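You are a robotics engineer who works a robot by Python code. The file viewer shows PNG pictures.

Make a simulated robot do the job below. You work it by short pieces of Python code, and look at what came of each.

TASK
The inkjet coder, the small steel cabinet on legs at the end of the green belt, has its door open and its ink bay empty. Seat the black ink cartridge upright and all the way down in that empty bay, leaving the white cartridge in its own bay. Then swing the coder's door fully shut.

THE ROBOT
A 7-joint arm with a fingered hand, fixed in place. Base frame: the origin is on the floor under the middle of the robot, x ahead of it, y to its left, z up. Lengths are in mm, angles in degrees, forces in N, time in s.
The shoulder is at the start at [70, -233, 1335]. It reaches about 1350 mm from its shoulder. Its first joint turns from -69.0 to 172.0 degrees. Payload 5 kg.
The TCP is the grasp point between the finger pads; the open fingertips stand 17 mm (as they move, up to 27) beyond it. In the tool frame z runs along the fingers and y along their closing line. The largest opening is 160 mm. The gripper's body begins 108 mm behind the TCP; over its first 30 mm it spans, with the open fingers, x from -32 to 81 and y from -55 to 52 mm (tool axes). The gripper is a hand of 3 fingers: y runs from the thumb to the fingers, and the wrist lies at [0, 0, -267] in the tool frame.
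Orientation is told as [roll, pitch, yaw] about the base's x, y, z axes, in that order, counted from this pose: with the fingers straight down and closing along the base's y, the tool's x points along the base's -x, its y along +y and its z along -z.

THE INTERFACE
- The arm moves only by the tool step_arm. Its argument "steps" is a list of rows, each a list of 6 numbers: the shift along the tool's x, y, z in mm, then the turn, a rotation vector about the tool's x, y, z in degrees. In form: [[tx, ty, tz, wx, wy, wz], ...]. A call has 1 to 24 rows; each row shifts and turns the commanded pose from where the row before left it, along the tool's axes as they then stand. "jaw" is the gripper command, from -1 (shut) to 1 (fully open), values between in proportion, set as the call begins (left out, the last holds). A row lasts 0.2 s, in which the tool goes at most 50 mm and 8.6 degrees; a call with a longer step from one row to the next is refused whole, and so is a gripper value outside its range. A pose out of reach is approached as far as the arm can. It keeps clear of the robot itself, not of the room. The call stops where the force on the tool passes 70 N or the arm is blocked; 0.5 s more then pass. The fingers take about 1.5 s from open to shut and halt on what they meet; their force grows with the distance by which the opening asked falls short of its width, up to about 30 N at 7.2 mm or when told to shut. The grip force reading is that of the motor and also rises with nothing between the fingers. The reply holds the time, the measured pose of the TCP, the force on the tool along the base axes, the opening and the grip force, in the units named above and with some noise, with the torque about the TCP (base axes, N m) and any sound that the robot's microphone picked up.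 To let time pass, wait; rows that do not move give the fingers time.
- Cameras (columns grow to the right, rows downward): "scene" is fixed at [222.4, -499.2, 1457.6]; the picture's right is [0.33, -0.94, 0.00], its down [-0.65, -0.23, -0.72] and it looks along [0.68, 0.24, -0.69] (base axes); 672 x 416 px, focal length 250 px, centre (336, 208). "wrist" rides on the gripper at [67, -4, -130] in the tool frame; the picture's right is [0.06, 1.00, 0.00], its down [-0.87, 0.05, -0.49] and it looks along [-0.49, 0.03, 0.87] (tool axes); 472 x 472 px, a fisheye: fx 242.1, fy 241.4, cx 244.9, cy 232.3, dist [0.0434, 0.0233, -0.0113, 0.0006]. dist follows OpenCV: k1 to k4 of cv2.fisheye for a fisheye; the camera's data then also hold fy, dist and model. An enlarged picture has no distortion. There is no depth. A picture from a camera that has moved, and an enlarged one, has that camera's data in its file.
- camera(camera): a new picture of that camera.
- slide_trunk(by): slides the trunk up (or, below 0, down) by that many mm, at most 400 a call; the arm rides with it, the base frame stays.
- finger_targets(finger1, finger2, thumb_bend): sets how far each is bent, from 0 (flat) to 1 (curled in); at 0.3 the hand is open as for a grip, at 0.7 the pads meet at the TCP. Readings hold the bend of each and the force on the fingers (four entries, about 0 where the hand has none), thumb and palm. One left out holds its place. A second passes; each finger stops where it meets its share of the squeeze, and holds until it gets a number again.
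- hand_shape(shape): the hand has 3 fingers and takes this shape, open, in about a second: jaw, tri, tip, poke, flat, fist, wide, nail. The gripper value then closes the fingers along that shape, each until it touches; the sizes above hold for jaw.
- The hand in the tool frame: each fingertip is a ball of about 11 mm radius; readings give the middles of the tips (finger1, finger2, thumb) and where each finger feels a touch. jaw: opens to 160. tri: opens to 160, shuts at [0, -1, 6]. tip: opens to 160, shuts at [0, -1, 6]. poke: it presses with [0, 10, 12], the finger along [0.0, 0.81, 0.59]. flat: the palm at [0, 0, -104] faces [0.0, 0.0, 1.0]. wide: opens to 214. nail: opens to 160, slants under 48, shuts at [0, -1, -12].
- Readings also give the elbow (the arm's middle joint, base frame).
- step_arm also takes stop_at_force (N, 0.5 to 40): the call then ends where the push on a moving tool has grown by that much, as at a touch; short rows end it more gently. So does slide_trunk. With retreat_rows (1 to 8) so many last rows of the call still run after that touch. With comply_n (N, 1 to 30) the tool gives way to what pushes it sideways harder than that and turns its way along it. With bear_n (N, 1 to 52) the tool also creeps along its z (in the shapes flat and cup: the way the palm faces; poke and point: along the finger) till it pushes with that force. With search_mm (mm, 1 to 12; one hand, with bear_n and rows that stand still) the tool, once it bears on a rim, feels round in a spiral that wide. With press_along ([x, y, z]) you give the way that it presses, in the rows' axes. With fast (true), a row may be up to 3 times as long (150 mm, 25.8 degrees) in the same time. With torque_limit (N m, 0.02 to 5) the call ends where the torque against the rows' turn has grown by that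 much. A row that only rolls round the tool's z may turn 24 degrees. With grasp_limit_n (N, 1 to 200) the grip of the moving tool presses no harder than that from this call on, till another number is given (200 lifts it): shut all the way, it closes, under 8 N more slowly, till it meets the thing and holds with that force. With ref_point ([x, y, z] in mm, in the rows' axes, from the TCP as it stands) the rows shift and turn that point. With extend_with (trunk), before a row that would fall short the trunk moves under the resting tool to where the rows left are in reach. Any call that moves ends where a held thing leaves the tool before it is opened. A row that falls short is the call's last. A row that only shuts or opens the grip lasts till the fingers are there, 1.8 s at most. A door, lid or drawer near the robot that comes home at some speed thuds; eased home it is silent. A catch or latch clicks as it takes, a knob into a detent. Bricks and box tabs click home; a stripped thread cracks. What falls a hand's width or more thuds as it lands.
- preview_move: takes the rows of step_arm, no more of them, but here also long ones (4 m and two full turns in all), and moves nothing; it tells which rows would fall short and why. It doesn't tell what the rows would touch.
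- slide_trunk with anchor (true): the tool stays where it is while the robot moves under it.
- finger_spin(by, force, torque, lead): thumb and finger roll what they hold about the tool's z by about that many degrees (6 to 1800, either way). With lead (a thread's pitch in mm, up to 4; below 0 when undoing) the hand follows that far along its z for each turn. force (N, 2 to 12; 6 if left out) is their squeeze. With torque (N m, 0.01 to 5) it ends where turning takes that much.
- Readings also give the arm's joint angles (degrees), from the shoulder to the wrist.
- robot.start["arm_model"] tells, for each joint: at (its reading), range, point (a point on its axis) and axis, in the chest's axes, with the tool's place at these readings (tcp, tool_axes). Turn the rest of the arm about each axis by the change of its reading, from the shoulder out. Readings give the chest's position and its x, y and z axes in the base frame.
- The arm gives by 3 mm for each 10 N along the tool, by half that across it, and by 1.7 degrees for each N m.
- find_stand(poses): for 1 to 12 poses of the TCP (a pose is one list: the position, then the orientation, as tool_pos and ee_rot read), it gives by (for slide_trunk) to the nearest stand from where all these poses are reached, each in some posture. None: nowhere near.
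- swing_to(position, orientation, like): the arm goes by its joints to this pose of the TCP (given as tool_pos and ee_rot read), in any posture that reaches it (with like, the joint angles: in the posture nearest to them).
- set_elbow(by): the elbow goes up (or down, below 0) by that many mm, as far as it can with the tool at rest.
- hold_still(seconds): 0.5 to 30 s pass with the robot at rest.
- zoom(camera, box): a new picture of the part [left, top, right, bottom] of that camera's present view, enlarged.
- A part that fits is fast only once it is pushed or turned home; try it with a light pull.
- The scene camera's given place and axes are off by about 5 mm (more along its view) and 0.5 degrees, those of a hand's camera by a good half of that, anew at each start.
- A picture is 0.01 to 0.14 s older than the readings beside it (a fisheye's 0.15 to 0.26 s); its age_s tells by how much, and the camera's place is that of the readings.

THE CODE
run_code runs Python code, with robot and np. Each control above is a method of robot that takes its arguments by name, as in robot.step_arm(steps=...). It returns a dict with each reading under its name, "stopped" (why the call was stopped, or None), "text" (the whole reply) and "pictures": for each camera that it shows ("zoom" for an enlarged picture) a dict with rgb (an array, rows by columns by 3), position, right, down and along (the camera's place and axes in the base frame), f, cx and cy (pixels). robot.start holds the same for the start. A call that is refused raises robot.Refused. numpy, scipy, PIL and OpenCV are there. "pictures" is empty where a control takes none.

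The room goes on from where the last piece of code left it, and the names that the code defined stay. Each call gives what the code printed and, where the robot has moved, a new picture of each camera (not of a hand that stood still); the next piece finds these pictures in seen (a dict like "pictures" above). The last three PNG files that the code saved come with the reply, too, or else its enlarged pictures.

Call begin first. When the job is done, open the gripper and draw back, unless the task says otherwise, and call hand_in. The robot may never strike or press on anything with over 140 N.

Request:
begin()

```text
The code runs in /workdir/runs/start0.
t: 0.0
tool_pos: [626.9, 298.5, 1163.4]
ee_rot: [-0.1, 0.1, 0.1]
contact_force: [0.1, -0.9, 0.7]
moment: [0.0, -0.03, 0.01]
width: 159.9
grasp_force: 0.0
shape: jaw
bend: [0.3, 0.3, 0.3]
finger forces: [0.0, 0.0, 0.1, 0.0, 0.0, 0.0]
fingertips: [[14.8, 89.5, 5.7], [-14.7, 90.2, 6.7], [-0.1, -92.1, 5.1]]
joint angles: [113.0, -6.6, -93.7, 89.5, -83.7, 22.7, 96.6]
elbow: [580.2, -130.7, 1546.7]
trunk travel left (down, up): [-725.0, 215.0]
chest position: [6.6, -1.6, 1334.2]
chest axes: [[1.0, 0.0004, -0.0046], [-0.0004, 1.0, 0.0004], [0.0046, -0.0004, 1.0]]
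at 0 s; pictures: scene, wrist
```

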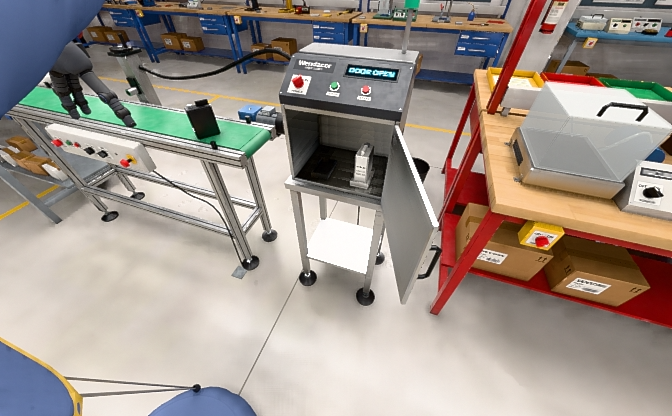

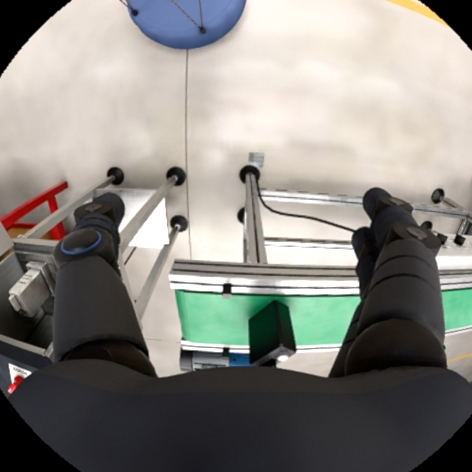

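```python
import json
def show(d,ind=0):
    for k,v in d.items():
        if isinstance(v,dict):
            print(' '*ind+k+':'); show(v,ind+2)
        elif isinstance(v,np.ndarray) and v.size>30: print(' '*ind+k, v.shape)
        else: print(' '*ind+k, v)
show(robot.start)
from PIL import Image
z1=robot.zoom(camera='scene',box=[270,100,420,220])
z2=robot.zoom(camera='scene',box=[165,85,245,155])
z3=robot.zoom(camera='scene',box=[260,30,480,320])
show(z1)
```

```text
stopped None
text t: 0.0
tool_pos: [626.9, 298.5, 1163.4]
ee_rot: [-0.1, 0.1, 0.1]
contact_force: [0.1, -0.9, 0.7]
moment: [0.0, -0.03, 0.01]
width: 159.9
grasp_force: 0.0
shape: jaw
bend: [0.3, 0.3, 0.3]
finger forces: [0.0, 0.0, 0.1, 0.0, 0.0, 0.0]
fingertips: [[14.8, 89.5, 5.7], [-14.7, 90.2, 6.7], [-0.1, -92.1, 5.1]]
joint angles: [113.0, -6.6, -93.7, 89.5, -83.7, 22.7, 96.6]
elbow: [580.2, -130.7, 1546.7]
trunk travel left (down, up): [-725.0, 215.0]
chest position: [6.6, -1.6, 1334.2]
chest axes: [[1.0, 0.0004, -0.0046], [-0.0004, 1.0, 0.0004], [0.0046, -0.0004, 1.0]]
t 0.0
tool_pos [626.9, 298.5, 1163.4]
ee_rot [-0.1, 0.1, 0.1]
contact_force [0.1, -0.9, 0.7]
moment [0.0, -0.03, 0.01]
width 159.9
grasp_force 0.0
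shape jaw
bend [0.3, 0.3, 0.3]
finger forces [0.0, 0.0, 0.1, 0.0, 0.0, 0.0]
fingertips [[14.8, 89.5, 5.7], [-14.7, 90.2, 6.7], [-0.1, -92.1, 5.1]]
joint angles [113.0, -6.6, -93.7, 89.5, -83.7, 22.7, 96.6]
elbow [580.2, -130.7, 1546.7]
trunk travel left (down, up) [-725.0, 215.0]
chest position [6.6, -1.6, 1334.2]
chest axes [[1.0, 0.0004, -0.0046], [-0.0004, 1.0, 0.0004], [0.0046, -0.0004, 1.0]]
pictures:
  scene:
    position [ 222.4 -499.2 1457.6]
    right [ 0.3316 -0.9434  0.    ]
    down [-0.653  -0.2295 -0.7217]
    along [ 0.6809  0.2393 -0.6922]
    f 250.2
    cx 336.0
    cy 208.0
    age_s 0.035
    rgb (416, 672, 3)
  wrist:
    position [ 560.   295.1 1292.2]
    right [-6.31e-02  9.98e-01  1.00e-04]
    down [0.8701 0.055  0.4898]
    along [ 0.4888  0.031  -0.8719]
    f 242.1
    cx 244.9
    cy 232.3
    fy 241.4
    dist [ 0.0434  0.0233 -0.0113  0.0006]
    model fisheye
    age_s 0.248
    rgb (472, 472, 3)
arm_model:
  at [113.0, -6.64, -93.71, 89.5, -83.72, 22.68, 96.62]
  range [[-66.0, 170.0], [-23.0, 147.0], [-147.0, 147.0], [2.0, 144.0], [-84.0, 84.0], [-115.0, 115.0], [-172.0, 172.0]]
  point [[63.8, -144.7, 0.9], [63.8, -232.6, 0.9], [217.6, -213.1, 67.0], [573.3, -130.2, 217.3], [577.0, 294.6, 188.8], [613.8, 298.8, 102.2], [614.2, 298.8, 47.2]]
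  axis [[0.0, -1.0, 0.0004], [0.395, -0.0004, -0.9187], [0.9125, 0.1158, 0.3923], [-0.401, 0.0646, 0.9138], [0.9132, 0.1071, 0.3932], [-0.1159, 0.9933, -0.0014], [0.0083, -0.0004, -1.0]]
  slides [False, False, False, False, False, False, False]
  tcp [616.0, 298.7, -164.5]
  tool_axes [[-1.0, -0.0006, -0.0083], [-0.0006, 1.0, -0.0004], [0.0083, -0.0004, -1.0]]
stopped None
text 3.47 times; it has an f, cx and cy of its own
3.47 times; it has an f, cx and cy of its own 
pictures:
  zoom:
    position [ 222.4 -499.2 1457.6]
    right [ 0.3316 -0.9434  0.    ]
    down [-0.653  -0.2295 -0.7217]
    along [ 0.6809  0.2393 -0.6922]
    f 867.3
    cx 304.8
    cy 374.4
    age_s 0.035
    rgb (416, 672, 3)
at 0 s; pictures: 002_zoom.png, 003_zoom.png, 004_zoom.png
```

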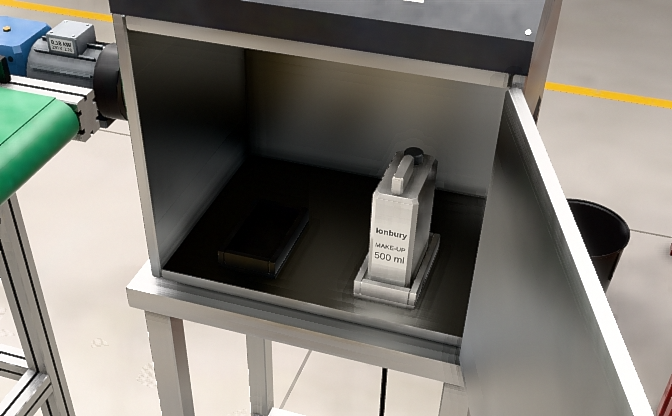

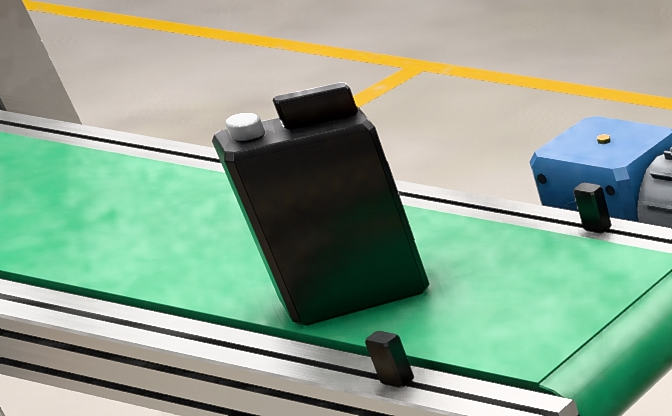

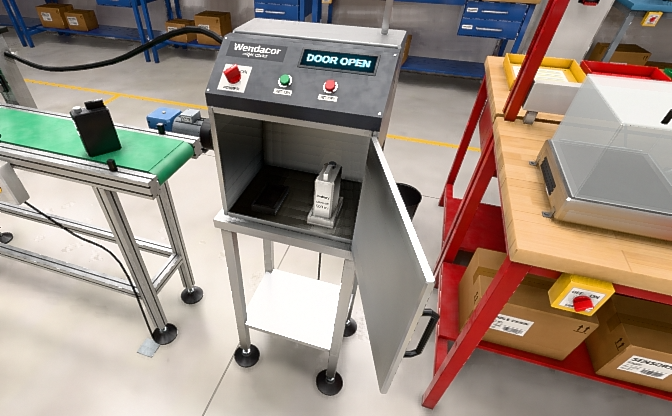

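```python
import cv2
from scipy.spatial.transform import Rotation as Rot
from PIL import Image, ImageDraw
np.set_printoptions(precision=1,suppress=True)
R0=np.array([[-1,0,0],[0,1,0],[0,0,-1.]])
def rpy2R(e): return Rot.from_euler('xyz',e,degrees=True).as_matrix()@R0
def R2rpy(R): return Rot.from_matrix(R@R0.T).as_euler('xyz',degrees=True)
def axes(p): return np.array([p['right'],p['down'],p['along']],float)
def ray(p,u,v):
    if p.get('model')=='fisheye':
        K=np.array([[p['f'],0,p['cx']],[0,p['fy'],p['cy']],[0,0,1.]])
        xd=(u-p['cx'])/p['f']; yd=(v-p['cy'])/p['fy']; td=np.hypot(xd,yd); k=p['dist']; th=td
        for i in range(30):
            th=th-(th*(1+k[0]*th**2+k[1]*th**4+k[2]*th**6+k[3]*th**8)-td)/(1+3*k[0]*th**2+5*k[1]*th**4+7*k[2]*th**6+9*k[3]*th**8)
        d=np.array([xd/td*np.sin(th),yd/td*np.sin(th),np.cos(th)])
    else:
        d=np.array([(u-p['cx'])/p['f'],(v-p['cy'])/p.get('fy',p['f']),1.])
    d=axes(p).T@d
    return np.array(p['position'],float), d/np.linalg.norm(d)
def proj(p,X):
    c=axes(p)@(np.array(X,float)-np.array(p['position'],float))
    if p.get('model')=='fisheye':
        r=np.hypot(c[0],c[1]); th=np.arctan2(r,c[2]); k=p['dist']
        td=th*(1+k[0]*th**2+k[1]*th**4+k[2]*th**6+k[3]*th**8)
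        return np.array([p['cx']+p['f']*td*c[0]/r,p['cy']+p['fy']*td*c[1]/r])
    return np.array([p['cx']+p['f']*c[0]/c[2],p['cy']+p.get('fy',p['f'])*c[1]/c[2]])
def tri(*obs):
    A=np.zeros((3,3));b=np.zeros(3);rs=[]
    for p,u,v in obs:
        o,d=ray(p,u,v);M=np.eye(3)-np.outer(d,d);A+=M;b+=M@o;rs.append((o,M))
    X=np.linalg.solve(A,b)
    return X,np.array([np.linalg.norm(M@(X-o)) for o,M in rs])
def onplane(p,u,v,val,ax=2):
    o,d=ray(p,u,v);return o+d*(val-o[ax])/d[ax]
def save(p,name,gamma=1.0,scale=1):
    im=(255*(p['rgb']/255.)**gamma).astype(np.uint8)
    I=Image.fromarray(im)
    if scale!=1: I=I.resize((int(I.width*scale),int(I.height*scale)),Image.LANCZOS)
    I.save(name)
def zoom(cam,box): return robot.zoom(camera=cam,box=box)['pictures']['zoom']
S0=robot.start['pictures']['scene'];W0=robot.start['pictures']['wrist']
zs_cab=z1['pictures']['zoom'];zs_cart=z2['pictures']['zoom'];zs_all=z3['pictures']['zoom']
zw1=zoom('wrist',[220,280,320,380]); zw2=zoom('wrist',[0,220,120,370])
zs_bay=zoom('scene',[298,135,388,195])
save(zw1,'a.png',0.7);save(zw2,'b.png',0.7);save(zs_bay,'c.png',0.5)
```

```text
at 0 s; pictures: a.png, b.png, c.png
```

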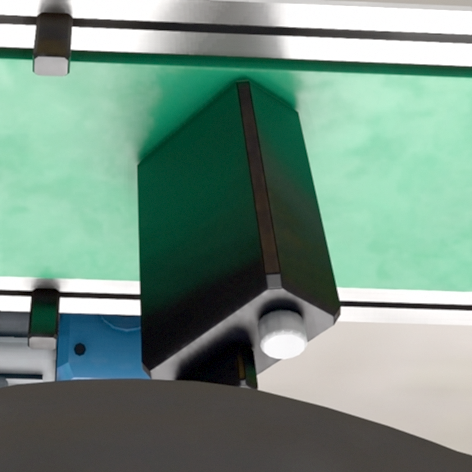

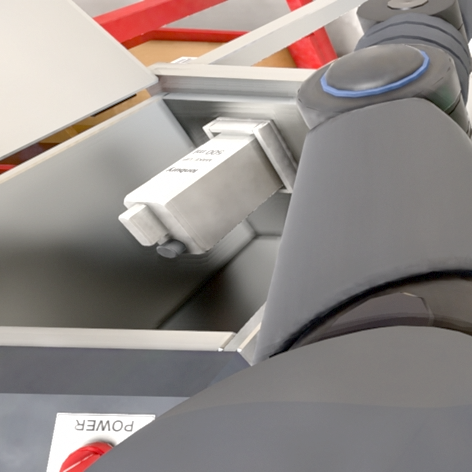

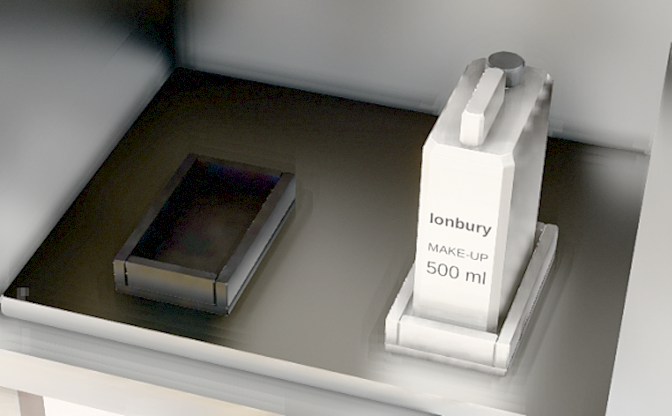

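```python
print('cap blk',tri((zs_cart,243,120),(zw1,283,341)))
print('near bottom corner',tri((zs_cart,301,323),(zw1,243,81)))
print('right bottom corner',tri((zs_cart,428,290),(zw1,138,166)))
print('near top corner',tri((zs_cart,230,155),(zw1,274,285)))
print('right top corner',tri((zs_cart,371,123),(zw1,146,372)))
print('clip',tri((zs_cart,383,339),(zw1,51,66)))
print('clip2',tri((zs_cart,589,188),(zw1,42,343)))
print('cap white',tri((zs_bay,506,60),(zw2,168,251)))
print('tab white',tri((zs_bay,470,114),(zw2,124,217)))
print('opening TL',tri((zs_cab,126,16),(zw2,222,347)))
print('bay white FL',tri((zs_bay,386,320),(zw2,215,125)))
```

```text
cap blk (array([ 975.4,  392.9, 1050.7]), array([10.9, 10.9]))
near bottom corner (array([946.9, 384.7, 918.6]), array([9.6, 9.6]))
right bottom corner (array([1022.1,  331.9,  916.5]), array([9.4, 9.4]))
near top corner (array([ 949.6,  386.5, 1039.4]), array([9.6, 9.6]))
right top corner (array([1027.2,  335.2, 1037. ]), array([10.7, 10.7]))
clip (array([918. , 278.8, 941.6]), array([8.3, 8.3]))
clip2 (array([1167.7,  279.8,  940.3]), array([10.8, 10.8]))
cap white (array([1066.1, -328. ,  968.7]), array([7.8, 7.8]))
tab white (array([ 994.2, -326.4,  976.9]), array([6.7, 6.7]))
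opening TL (array([ 950.1,  -61.1, 1123.3]), array([8.6, 8.6]))
bay white FL (array([ 942.9, -300.9,  876.4]), array([4.6, 4.6]))
at 0 s; pictures: none, as the robot has not moved
```

```python
cur={'p':np.array(robot.start['tool_pos']),'R':rpy2R(robot.start['ee_rot']),'r':robot.start}
def upd(r,quiet=False):
    cur['p']=np.array(r['tool_pos'],float);cur['R']=rpy2R(r['ee_rot']);cur['r']=r
    if not quiet: print('t',r['t'],'pos',r['tool_pos'],'rot',r['ee_rot'],'F',r['contact_force'],'M',r['moment'],'w',r['width'],'gf',r['grasp_force'],'\n   q',r['joint angles'],'elbow',r['elbow'],'stop:',r['stopped'], [ (k,r[k]) for k in r if 'sound' in k or 'heard' in k])
    return r
def rows_between(p0,Ra,p1,Rb,step=35,dang=6,n=None):
    p0=np.array(p0,float);p1=np.array(p1,float)
    rv=Rot.from_matrix(Ra.T@Rb).as_rotvec()
    if n is None: n=int(max(1,np.ceil(np.linalg.norm(p1-p0)/step),np.ceil(np.degrees(np.linalg.norm(rv))/dang)))
    rows=[];R=Ra.copy();dR=Rot.from_rotvec(rv/n).as_matrix()
    for i in range(n):
        rows.append(list(R.T@((p1-p0)/n))+list(np.degrees(rv/n)));R=R@dR
    return [[float(x) for x in r] for r in rows]
def goto(p=None,R=None,step=35,dang=6,quiet=False,**kw):
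    p=cur['p'] if p is None else p; R=cur['R'] if R is None else R
    rows=rows_between(cur['p'],cur['R'],p,R,step,dang)
    for i in range(0,len(rows),24):
        r=upd(robot.step_arm(steps=rows[i:i+24],**kw),quiet)
        if r['stopped']: break
    return r
def prev(p,R):
    rows=rows_between(cur['p'],cur['R'],p,R,n=12)
    return robot.preview_move(steps=rows)['text']
def wpic():
    upd(robot.hold_still(seconds=0.5),True)
    return robot.camera(camera='wrist')['pictures']['wrist']
r=goto([860,380,1200],rpy2R([0,0,0]))
print(r['text'])
W1=wpic()
```

```text
t 2.7 pos [808.7, 360.0, 1195.0] rot [0.3, -0.4, 0.1] F [0.1, -0.5, 0.0] M [-0.02, -0.02, 0.01] w 160.0 gf 0.1 
   q [116.8, -22.6, -112.3, 47.6, -82.8, 39.7, 67.8] elbow [526.8, 14.5, 1553.2] stop: None []
t: 2.7
tool_pos: [808.7, 360.0, 1195.0]
ee_rot: [0.3, -0.4, 0.1]
contact_force: [0.1, -0.5, 0.0]
moment: [-0.02, -0.02, 0.01]
width: 160.0
grasp_force: 0.1
shape: jaw
bend: [0.3, 0.3, 0.3]
finger forces: [0.0, 0.0, 0.0, 0.0, 0.0, 0.1]
fingertips: [[14.1, 90.9, 5.9], [-15.2, 89.5, 6.3], [-0.1, -92.1, 5.1]]
joint angles: [116.8, -22.6, -112.3, 47.6, -82.8, 39.7, 67.8]
elbow: [526.8, 14.5, 1553.2]
out of reach, approached as far as the arm can: row 7 (row 7: joint 2, 5 at its end (1 is at the shoulder); short by 22.0 mm and 0.0 degrees)
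joints allow a turn about the tool's z of: [100.0, -240.0]
trunk travel left (down, up): [-725.0, 215.0]
chest position: [6.4, 0.3, 1336.1]
chest axes: [[1.0, 0.0, -0.0048], [0.0, 1.0, -0.0003], [0.0048, 0.0003, 1.0]]
at 3 s; pictures: scene, wrist
```

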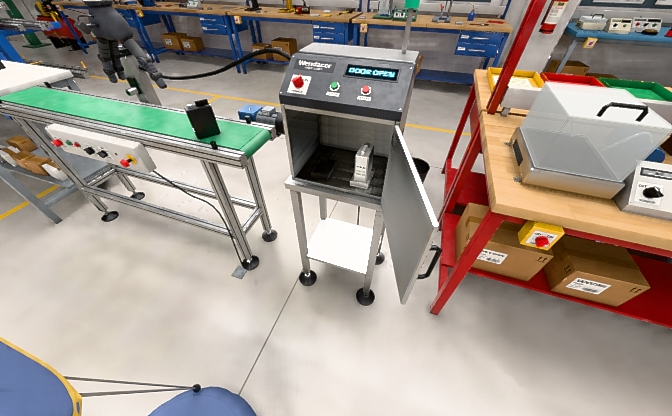

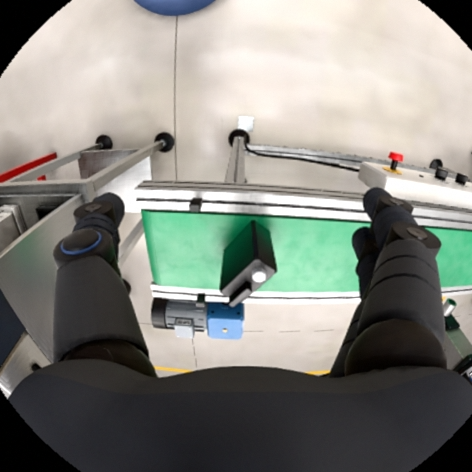

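```python
zw3=zoom('wrist',[205,215,300,310]); save(zw3,'a.png',0.7)
am=robot.start['arm_model']
AT=np.array(am['at']);RNG=np.array(am['range']);PT=np.array(am['point']);AX=np.array(am['axis']);AX=AX/np.linalg.norm(AX,axis=1)[:,None]
TCP0=np.array(am['tcp']);TA=np.array(am['tool_axes']).T
def fk(q,chest=None,full=False):
    if chest is None: cp=np.array(cur['r']['chest position']);
    else: cp=np.array(chest)
    CR=np.array(cur['r']['chest axes']).T
    R=np.eye(3);t=np.zeros(3);pts=[]
    for i in range(7):
        pts.append(cp+CR@(R@PT[i]+t))
        Ri=Rot.from_rotvec(AX[i]*np.radians(q[i]-AT[i])).as_matrix()
        t=R@(PT[i]-Ri@PT[i])+t;R=R@Ri
    p=cp+CR@(R@TCP0+t);Rt=CR@R@TA
    return (p,Rt,np.array(pts)) if full else (p,Rt)
p,R=fk(cur['r']['joint angles']);print(p,R2rpy(R))
from scipy.optimize import least_squares
def ik(p,R,q0,chest=None,m=3):
    def f(q):
        pp,RR=fk(q,chest)
        return np.r_[pp-p,5*np.degrees(Rot.from_matrix(RR@R.T).as_rotvec()),0.005*(q-q0)]
    lo=RNG[:,0]+m;hi=RNG[:,1]-m
    s=least_squares(f,np.clip(q0,lo+.1,hi-.1),bounds=(lo,hi),max_nfev=60)
    return s.x,np.linalg.norm(s.fun[:6])
def Raz(az,down,camtop=True):
    a=np.radians(az);d=np.radians(down)
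    z=np.array([np.cos(a)*np.cos(d),np.sin(a)*np.cos(d),-np.sin(d)])
    y=np.array([-np.sin(a),np.cos(a),0.])
    if camtop: y=-y
    return np.array([np.cross(y,z),y,z]).T
for az,dn in [(-35,0),(-35,20),(-35,45),(-35,70),(-35,90),(55,20),(55,45),(55,70)]:
    for ct in (True,False):
        R=Raz(az,dn,ct)
        print(az,dn,ct,robot.find_stand(poses=[[975,385,1000]+[float(x) for x in R2rpy(R)]])['text'])
```

```text
[ 804.3  360.6 1199.4] [ 0.2 -0.6  0. ]
solution.py:74: UserWarning: Gimbal lock detected. Setting third angle to zero since it is not possible to uniquely determine all angles.
-35 0 True by: None
-35 0 False by: None
-35 20 True by: None
-35 20 False by: None
-35 45 True by: None
-35 45 False by: None
-35 70 True by: None
-35 70 False by: None
-35 90 True by: None
-35 90 False by: None
55 20 True by: -200.0
55 20 False by: -200.0
55 45 True by: -100.0
55 45 False by: -100.0
55 70 True by: 0.0
55 70 False by: 0.0
at 3 s; pictures: scene, wrist, a.png
```

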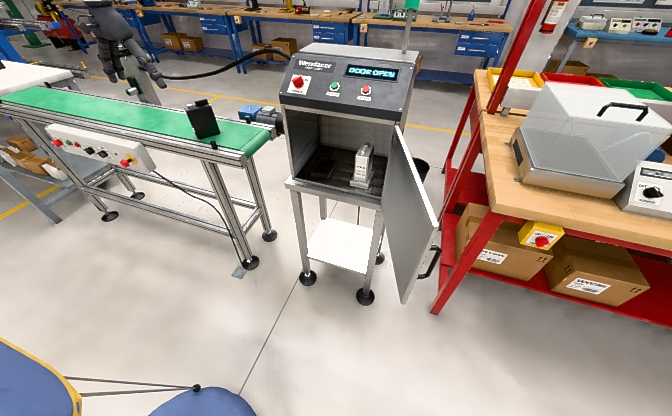

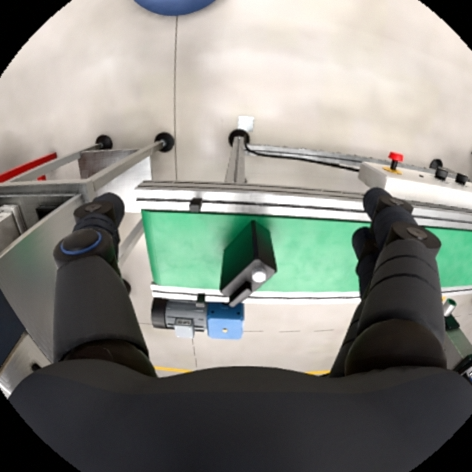

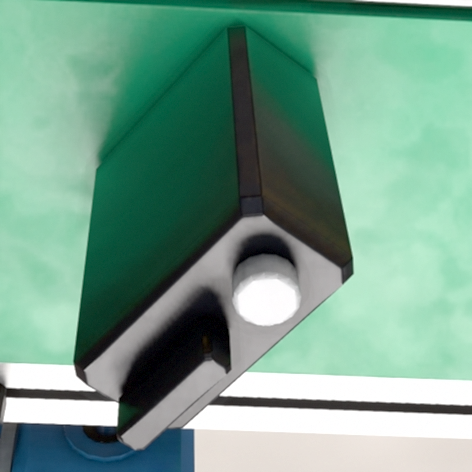

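```python
import warnings; warnings.filterwarnings('ignore')
print('cap',tri((zw3,266,296),(zw1,283,341)))
print('near bottom',tri((zw3,237,27),(zw1,243,81)))
print('right bottom',tri((zw3,98,167),(zw1,138,166)))
print('left bottom',tri((zw3,317,79),(zw1,297,112)))
print('near top',tri((zw3,252,205),(zw1,274,281)))
print('left top',tri((zw3,348,270),(zw1,337,311)))
print('right top',tri((zw3,80,372),(zw1,146,372)))
def fs(p,R): 
    return robot.find_stand(poses=[[float(x) for x in p]+[float(x) for x in R2rpy(R)]])['text']
for p in ([980,270,1000],[980,330,1000],[980,385,1000]):
    for dn in (15,30,50):
        print(p,dn,[(az,fs(p,Raz(az,dn)).replace('by: ','')) for az in (-30,-15,0,15,45,60,75,90)])
```

```text
cap (array([ 986.1,  397.6, 1031.5]), array([0.1, 0.1]))
near bottom (array([957.6, 390.5, 894.7]), array([0.2, 0.2]))
right bottom (array([1028.6,  334.2,  898.9]), array([0., 0.]))
left bottom (array([980.3, 426.2, 895. ]), array([0.2, 0.2]))
near top (array([ 958.5,  391.1, 1019.9]), array([0.1, 0.1]))
left top (array([ 986.8,  426.6, 1015.1]), array([0.2, 0.2]))
right top (array([1032.8,  336.8, 1021.5]), array([0.1, 0.1]))
[980, 270, 1000] 15 [(-30, '-200.0'), (-15, '-200.0'), (0, '0.0'), (15, '0.0'), (45, '0.0'), (60, '0.0'), (75, '-200.0'), (90, '-200.0')]
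[980, 270, 1000] 30 [(-30, '-100.0'), (-15, '-100.0'), (0, '0.0'), (15, '0.0'), (45, '0.0'), (60, '0.0'), (75, '-100.0'), (90, '-100.0')]
[980, 270, 1000] 50 [(-30, '0.0'), (-15, '0.0'), (0, '0.0'), (15, '0.0'), (45, '0.0'), (60, '0.0'), (75, '0.0'), (90, '0.0')]
[980, 330, 1000] 15 [(-30, '-200.0'), (-15, '-200.0'), (0, '-200.0'), (15, '0.0'), (45, '0.0'), (60, '-100.0'), (75, '-200.0'), (90, '-200.0')]
[980, 330, 1000] 30 [(-30, '-100.0'), (-15, '-100.0'), (0, '-100.0'), (15, '0.0'), (45, '0.0'), (60, '-100.0'), (75, '-100.0'), (90, '-100.0')]
[980, 330, 1000] 50 [(-30, '0.0'), (-15, '0.0'), (0, '0.0'), (15, '0.0'), (45, '0.0'), (60, '0.0'), (75, '0.0'), (90, '0.0')]
[980, 385, 1000] 15 [(-30, 'None'), (-15, '-200.0'), (0, '-200.0'), (15, '-200.0'), (45, '-100.0'), (60, '-200.0'), (75, '-200.0'), (90, '-200.0')]
[980, 385, 1000] 30 [(-30, 'None'), (-15, '-100.0'), (0, '-100.0'), (15, '-100.0'), (45, '-100.0'), (60, '-100.0'), (75, '-100.0'), (90, '-100.0')]
[980, 385, 1000] 50 [(-30, 'None'), (-15, '0.0'), (0, '0.0'), (15, '0.0'), (45, '0.0'), (60, '0.0'), (75, '0.0'), (90, '0.0')]
at 3 s; pictures: scene, wrist
```

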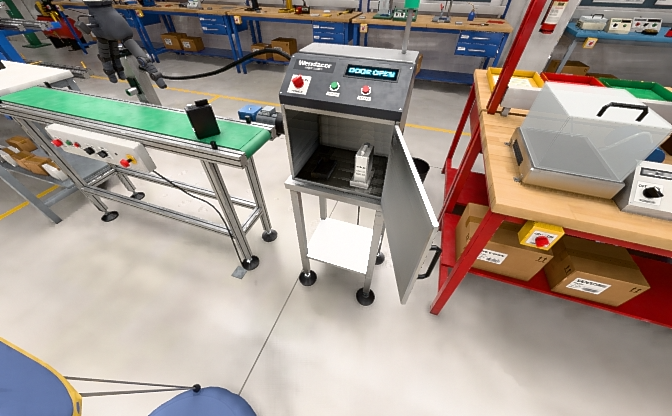

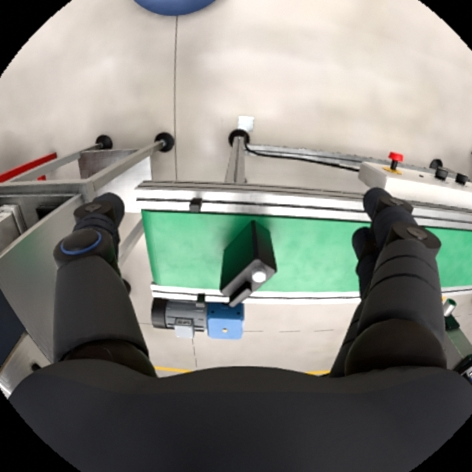

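```python
for nm,(u,v) in dict(hinge=(374,137),free=(434,281),TL=(213,108)).items():
    print(nm,onplane(zs_all,u,v,1105))
print(prev([700,100,1180],Raz(0,65,False)))
print(prev([760,-120,1100],Raz(0,55,False)))
```

```text
hinge [ 980.2 -431.8 1105. ]
free [ 587.3 -576.5 1105. ]
TL [1006.3  -28.6 1105. ]
every row is in reach
fingertips at the last pose, as now bent (base frame): [[689.0, 191.0, 1168.0], [716.0, 191.0, 1181.0], [702.0, 9.0, 1175.0]]
every row is in reach
fingertips at the last pose, as now bent (base frame): [[751.0, -29.0, 1086.0], [775.0, -29.0, 1103.0], [762.0, -211.0, 1096.0]]
at 3 s; pictures: scene, wrist
```

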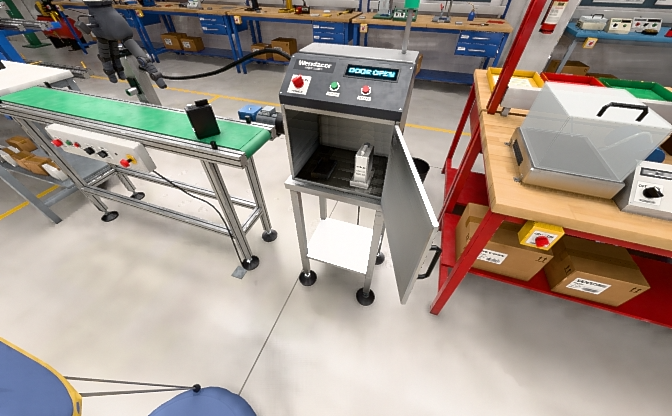

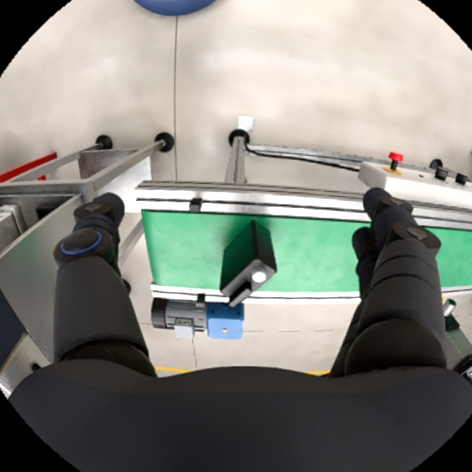

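```python
goto([740,100,1170],Raz(0,65,False))
W2=wpic()
goto([760,-130,1090],Raz(0,55,False))
W3=wpic()
save(W2,'a.png',0.8,1.6);save(W3,'b.png',0.8,1.6)
```

```text
t 6.0 pos [739.9, 99.7, 1169.2] rot [0.2, -24.9, -0.2] F [0.1, 0.1, 0.0] M [-0.02, -0.03, 0.0] w 160.0 gf 0.1 
   q [127.0, 9.3, -113.0, 111.4, -66.2, 3.4, 100.6] elbow [523.2, -290.8, 1661.0] stop: None []
t 8.6 pos [760.0, -127.9, 1091.7] rot [-0.2, -34.9, 0.3] F [-0.3, 0.2, -0.3] M [-0.01, 0.01, -0.01] w 160.0 gf 0.1 
   q [125.1, 30.1, -126.0, 126.7, -60.0, -20.6, 90.7] elbow [493.2, -489.0, 1604.4] stop: None []
at 9 s; pictures: scene, wrist, a.png, b.png
```

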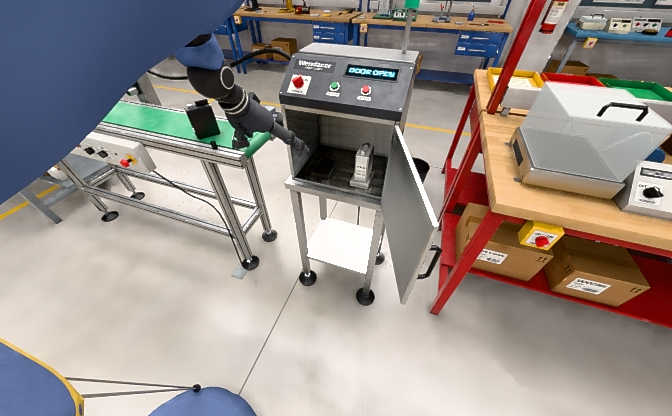

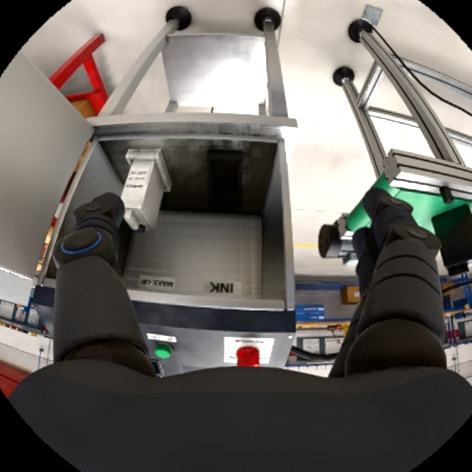

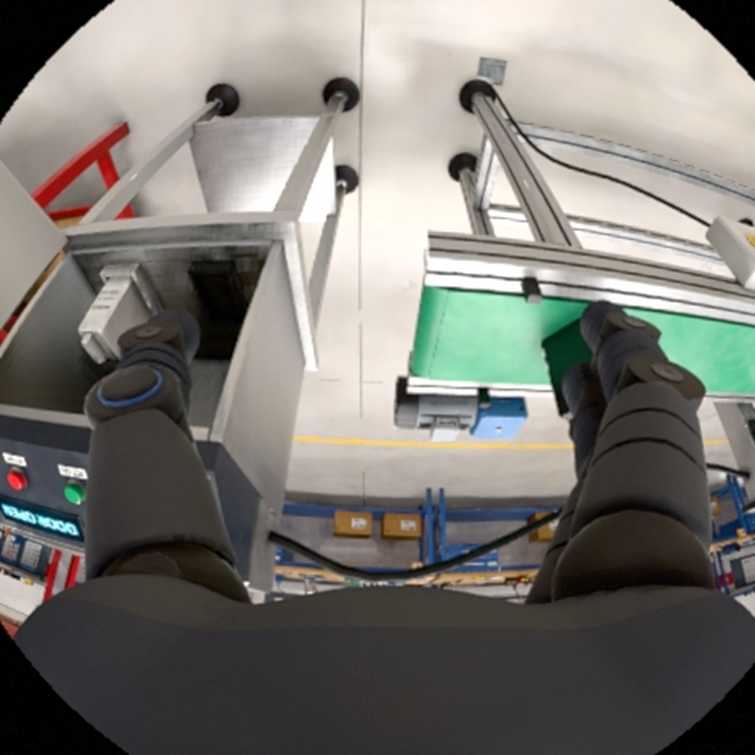

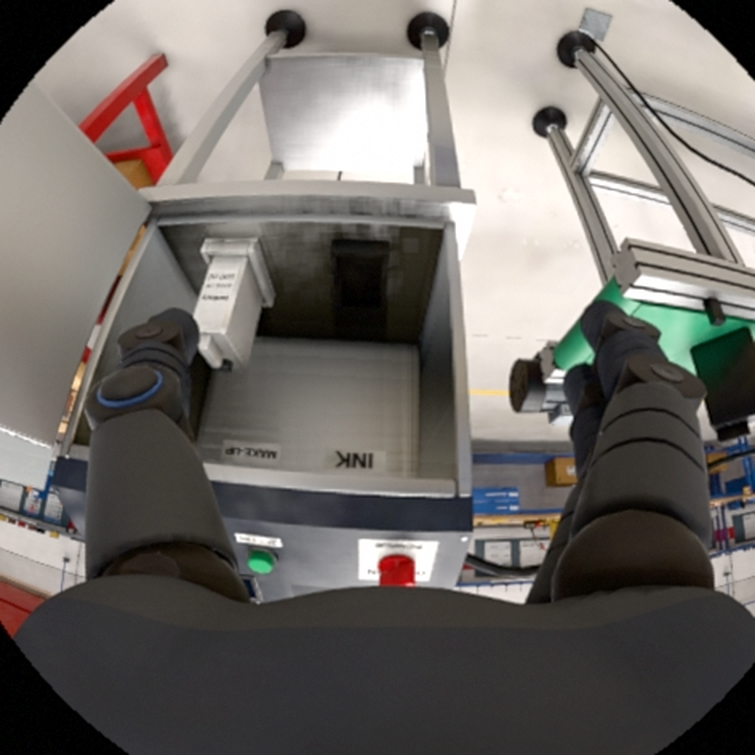

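```python
zb1=zoom('wrist',[185,135,265,215]); zc1=zoom('wrist',[70,100,310,340]); zwh1=zoom('wrist',[105,140,205,240])
goto([880,-170,1010],Raz(0,55,False))
W4=wpic()
save(zb1,'a.png',0.45,1.6);save(zc1,'b.png',0.7,1.6);save(W4,'c.png',0.6,1.6)
```

```text
t 11.2 pos [882.5, -171.4, 1009.1] rot [-0.1, -35.0, 0.1] F [-0.8, 1.0, 0.4] M [0.03, 0.01, -0.01] w 160.0 gf 0.1 
   q [113.0, 33.6, -125.1, 110.2, -53.0, -23.2, 72.0] elbow [525.7, -515.7, 1504.7] stop: None []
at 12 s; pictures: scene, wrist, a.png, b.png, c.png
```

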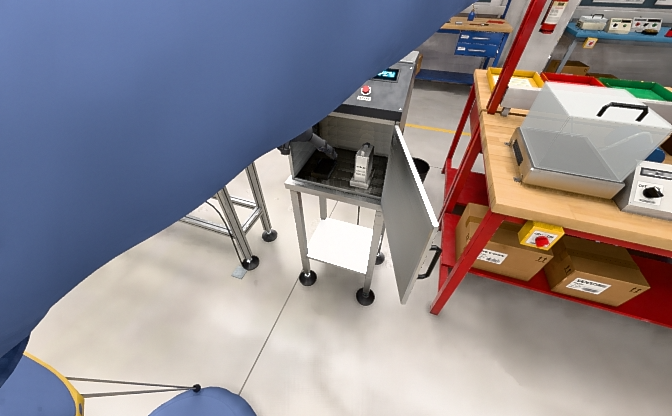

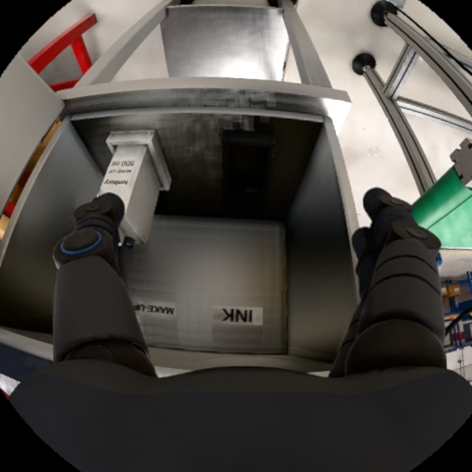

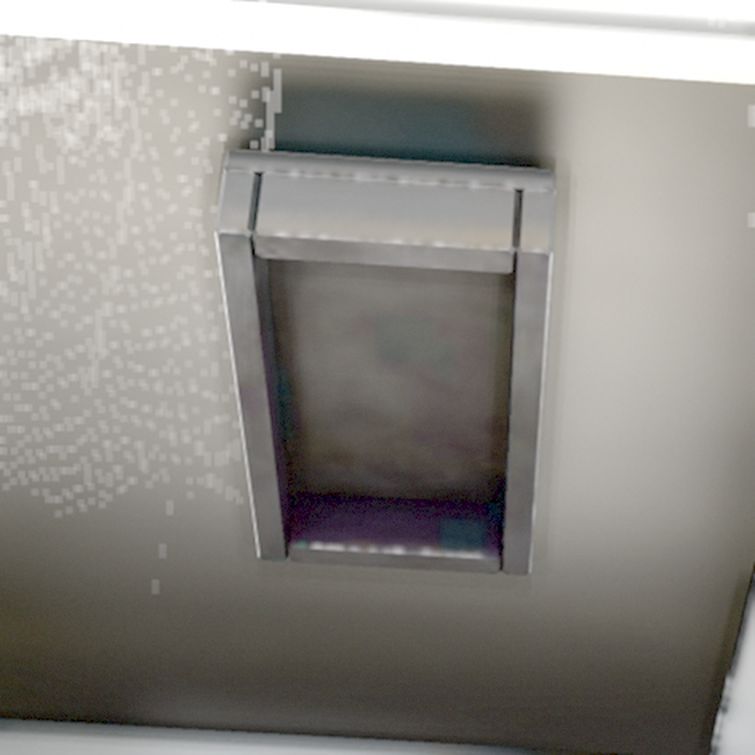

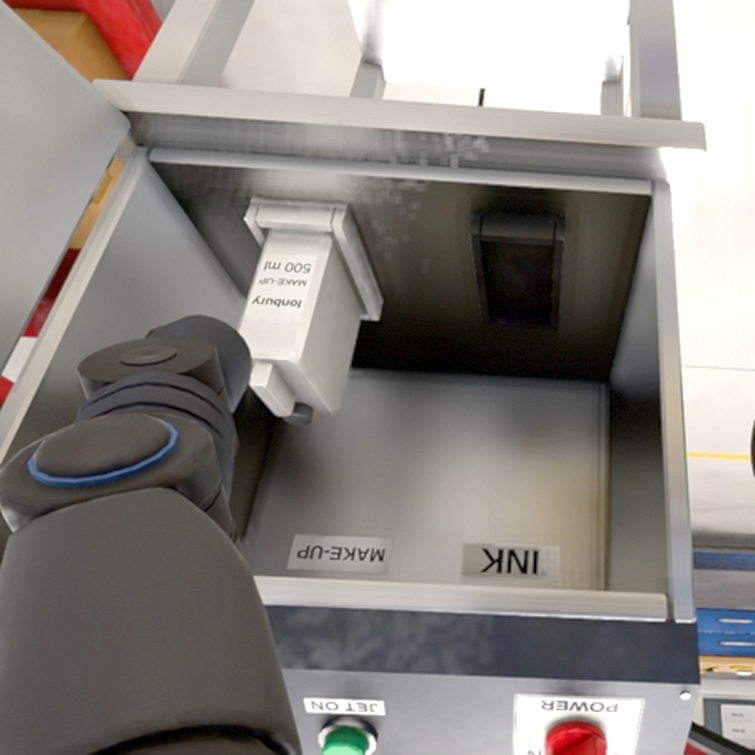

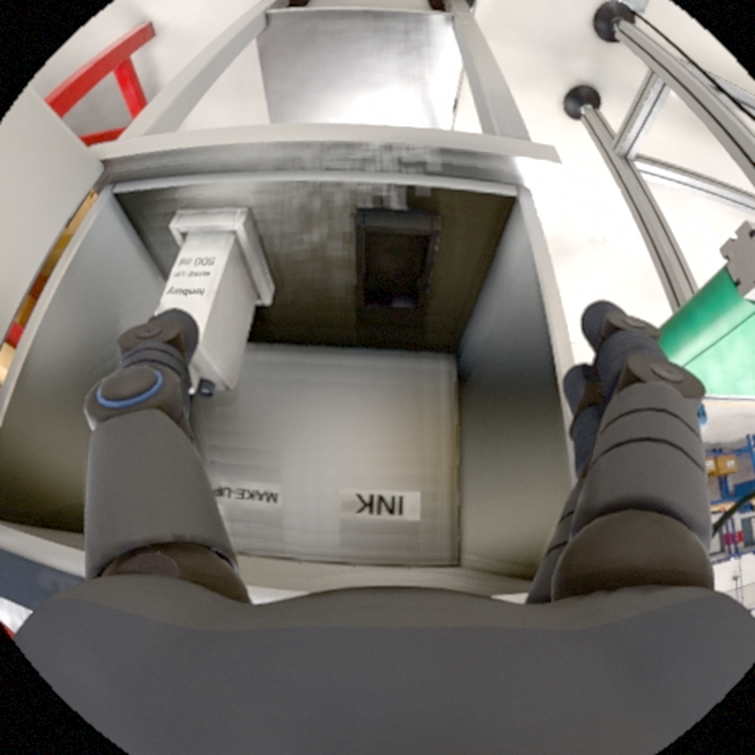

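```python
zb2=zoom('wrist',[205,120,290,205]); zwh2=zoom('wrist',[90,120,230,260])
goto([870,-230,960],Raz(5,40,False))
W5=wpic()
c=proj(W5,[1030,-170,860]);print(c)
zb3=zoom('wrist',[c[0]-42,c[1]-42,c[0]+42,c[1]+42])
zc3=zoom('wrist',[110,110,380,380])
save(zb2,'a.png',0.45,1.6);save(zb3,'b.png',0.45,1.6);save(zc3,'c.png',0.7,1.6)
```

```text
t 13.6 pos [868.6, -227.9, 959.9] rot [-0.3, -49.8, 5.2] F [0.0, -0.9, 0.0] M [0.01, 0.02, 0.01] w 160.0 gf 0.1 
   q [101.9, 47.6, -123.4, 117.1, -33.1, -45.6, 46.8] elbow [465.8, -626.3, 1401.8] stop: None []
[274.9 181.4]
at 14 s; pictures: scene, wrist, a.png, b.png, c.png
```

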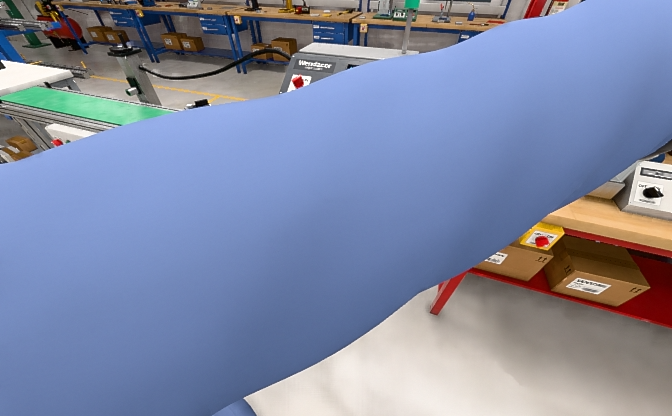

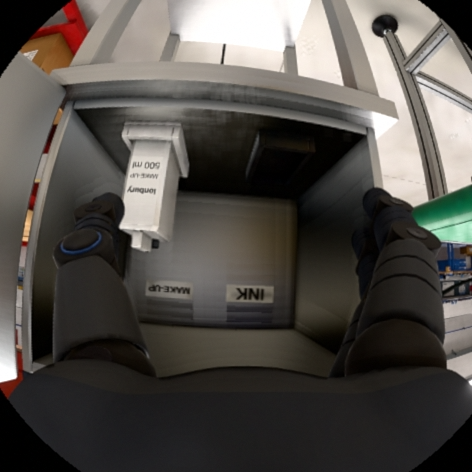

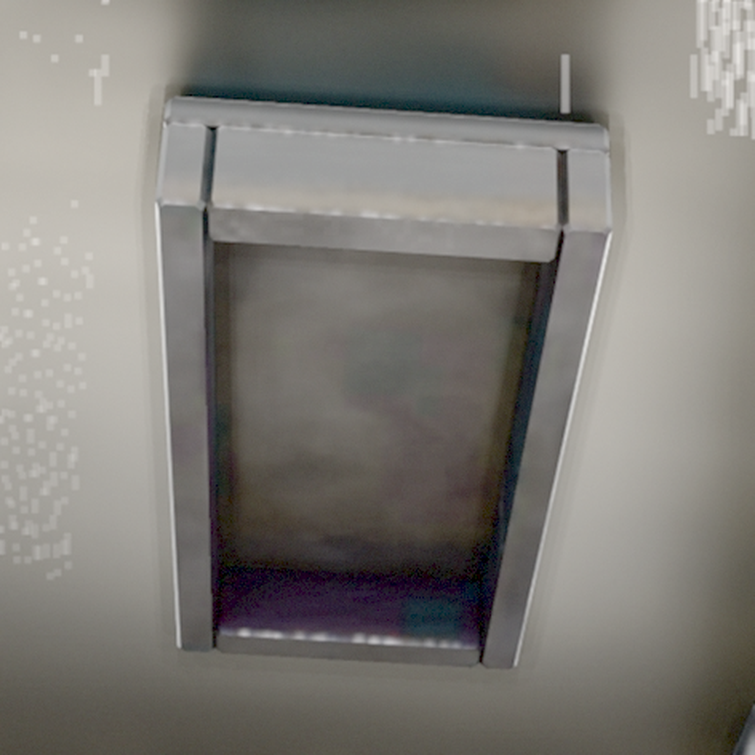

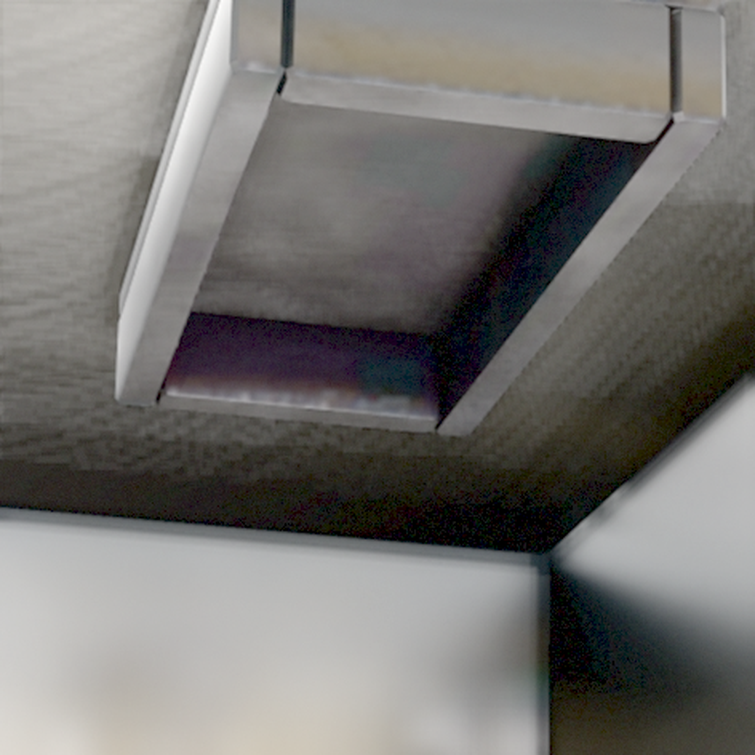

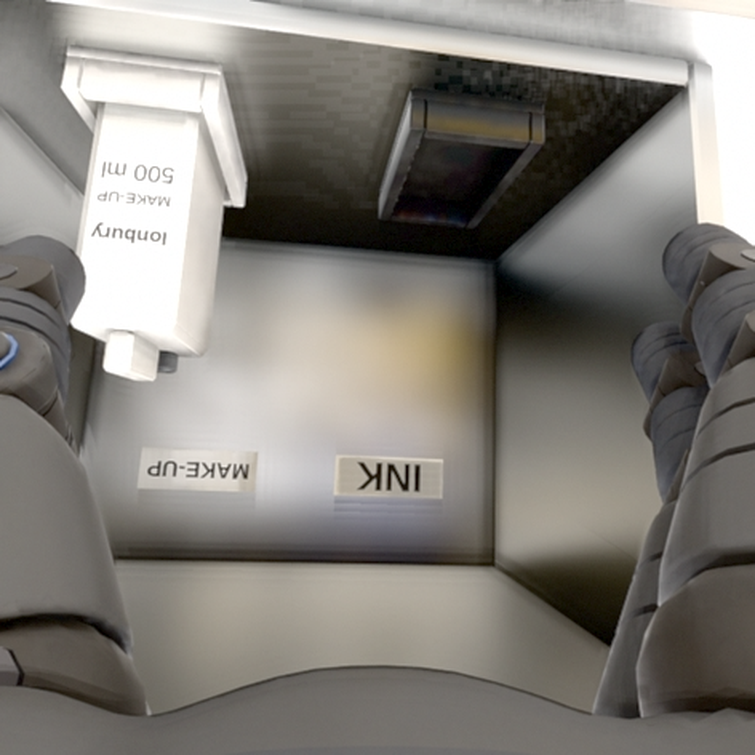

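```python
def T(*obs,s=1.6): 
    return tri(*[(p,u/s,v/s) for p,u,v in obs])
BO=dict(FR=[(zb1,217,234),(zb2,157,204),(zb3,231,68)],FL=[(zb1,553,253),(zb2,611,232),(zb3,723,121)],
BR=[(zb1,258,558),(zb2,178,648),(zb3,117,401)],BL=[(zb1,531,573),(zb2,517,667),(zb3,472,435)],
gFR=[(zb1,253,236),(zb2,207,206),(zb3,286,70)],gFL=[(zb1,516,251),(zb2,563,230),(zb3,674,117)],
gBR=[(zb1,288,558),(zb2,216,648),(zb3,159,402)],gBL=[(zb1,501,570),(zb2,482,663),(zb3,437,430)],
botFR=[(zb1,227,152),(zb2,168,98)],botFL=[(zb1,553,171),(zb2,607,127)],
floorFL=[(zc1,651,195),(zc3,688,86)],floorBL=[(zc1,610,381),(zc3,497,262)],
inkTL=[(zc1,560,546),(zc3,442,460)],inkTR=[(zc1,463,543),(zc3,336,456)],
wFR=[(zc1,245,222),(zc3,62,90)],wBL=[(zc1,380,321),(zc3,245,207)],
wtab=[(zc1,251,387),(zc3,104,371)],
topL=[(zc1,667,595),(W2,207,428)],topLo=[(zc1,695,622),(W2,220,442)],floorFR=[(zc1,152,162),(W4,116,193),(W5,74*1.6,110*1.6)],
tableFL=[(zc1,705,148),(W4,560,162),(W5,397*1.6,119*1.6),(W2,298,222)])
B={}
for k,o in BO.items():
    X,res=T(*o);B[k]=X;print(k,X,res)
```

```text
FR [ 979.9 -202.2  835. ] [0.4 0.4 0.1]
FL [ 980.4 -129.8  833.8] [0.3 0.4 0.2]
BR [1099.6 -202.6  835.5] [0.5 0.5 0.1]
BL [1099.3 -129.9  835.3] [0.3 0.5 0.3]
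gFR [ 980.3 -194.4  834.2] [0.6 0.5 0.3]
gFL [ 979.5 -137.7  834.7] [0.4 0.5 0.1]
gBR [1098.8 -194.4  835.3] [0.6 0.5 0.3]
gBL [1097.9 -137.7  835.7] [0.5 0.7 0.2]
botFR [ 973.6 -201.4  818.1] [0.3 0.3]
botFL [ 974.7 -130.8  816.3] [0.5 0.5]
floorFL [950.6 -67.5 812.2] [0.1 0.1]
floorBL [1232.3  -65.6  812.4] [1.1 1.1]
inkTL [1237.3 -115.5 1009.5] [0.8 0.8]
inkTR [1238.9 -215.2 1010.7] [0.2 0.2]
wFR [ 985.2 -375.1  833.1] [0.6 0.6]
wBL [1104.2 -299.6  834.8] [0.5 0.5]
wtab [1000.8 -342.   967.5] [0.1 0.1]
topL [ 948.8  -66.2 1104.3] [0.7 0.7]
topLo [ 952.7  -50.7 1116.4] [0.3 0.3]
floorFR [ 955.1 -435.8  809.7] [0.7 2.2 1.5]
tableFL [927.  -30.1 788. ] [1.7 2.3 2.2 1.8]
at 14 s; pictures: none, as the robot has not moved
```

```python
goto([770,-150,1060],Raz(5,45,False))
goto([790,150,1100],Raz(40,45,False))
W6=wpic()
upd(robot.slide_trunk(by=-150,anchor=True))
goto([900,240,1080],Raz(53,45,False))
W7=wpic()
c=proj(W7,[1007,381,970]);print(c)
zk1=zoom('wrist',[c[0]-65,c[1]-65,c[0]+65,c[1]+65]);save(zk1,'a.png',0.7,1.6)
```

```text
t 15.6 pos [770.4, -151.8, 1060.7] rot [0.2, -45.2, 4.9] F [-0.9, 0.5, 0.2] M [0.0, -0.06, -0.01] w 160.0 gf 0.1 
   q [113.3, 39.7, -118.8, 130.1, -61.0, -39.7, 79.3] elbow [492.6, -568.2, 1497.0] stop: None []
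t 17.9 pos [789.3, 151.3, 1099.4] rot [0.0, -44.8, 40.1] F [-0.1, -0.3, -0.2] M [0.01, 0.02, -0.02] w 160.0 gf 0.1 
   q [108.7, 22.9, -108.8, 115.9, -43.6, -24.7, 47.7] elbow [576.9, -420.1, 1493.2] stop: None []
t 21.3 pos [789.7, 152.5, 1100.5] rot [0.3, -45.1, 39.9] F [0.3, -0.3, -0.7] M [-0.04, 0.02, 0.07] w 160.0 gf 0.0 
   q [119.1, 23.8, -103.3, 114.4, -50.0, -12.4, 52.8] elbow [537.2, -426.2, 1434.0] stop: None []
t 23.3 pos [899.7, 240.5, 1078.7] rot [-0.3, -44.6, 52.9] F [-0.2, 0.4, 0.0] M [-0.04, 0.01, 0.0] w 160.0 gf 0.1 
   q [112.7, 15.8, -104.4, 93.0, -40.8, -0.4, 30.9] elbow [581.3, -352.5, 1390.1] stop: None []
[241.7 189.6]
at 24 s; pictures: scene, wrist, a.png
```

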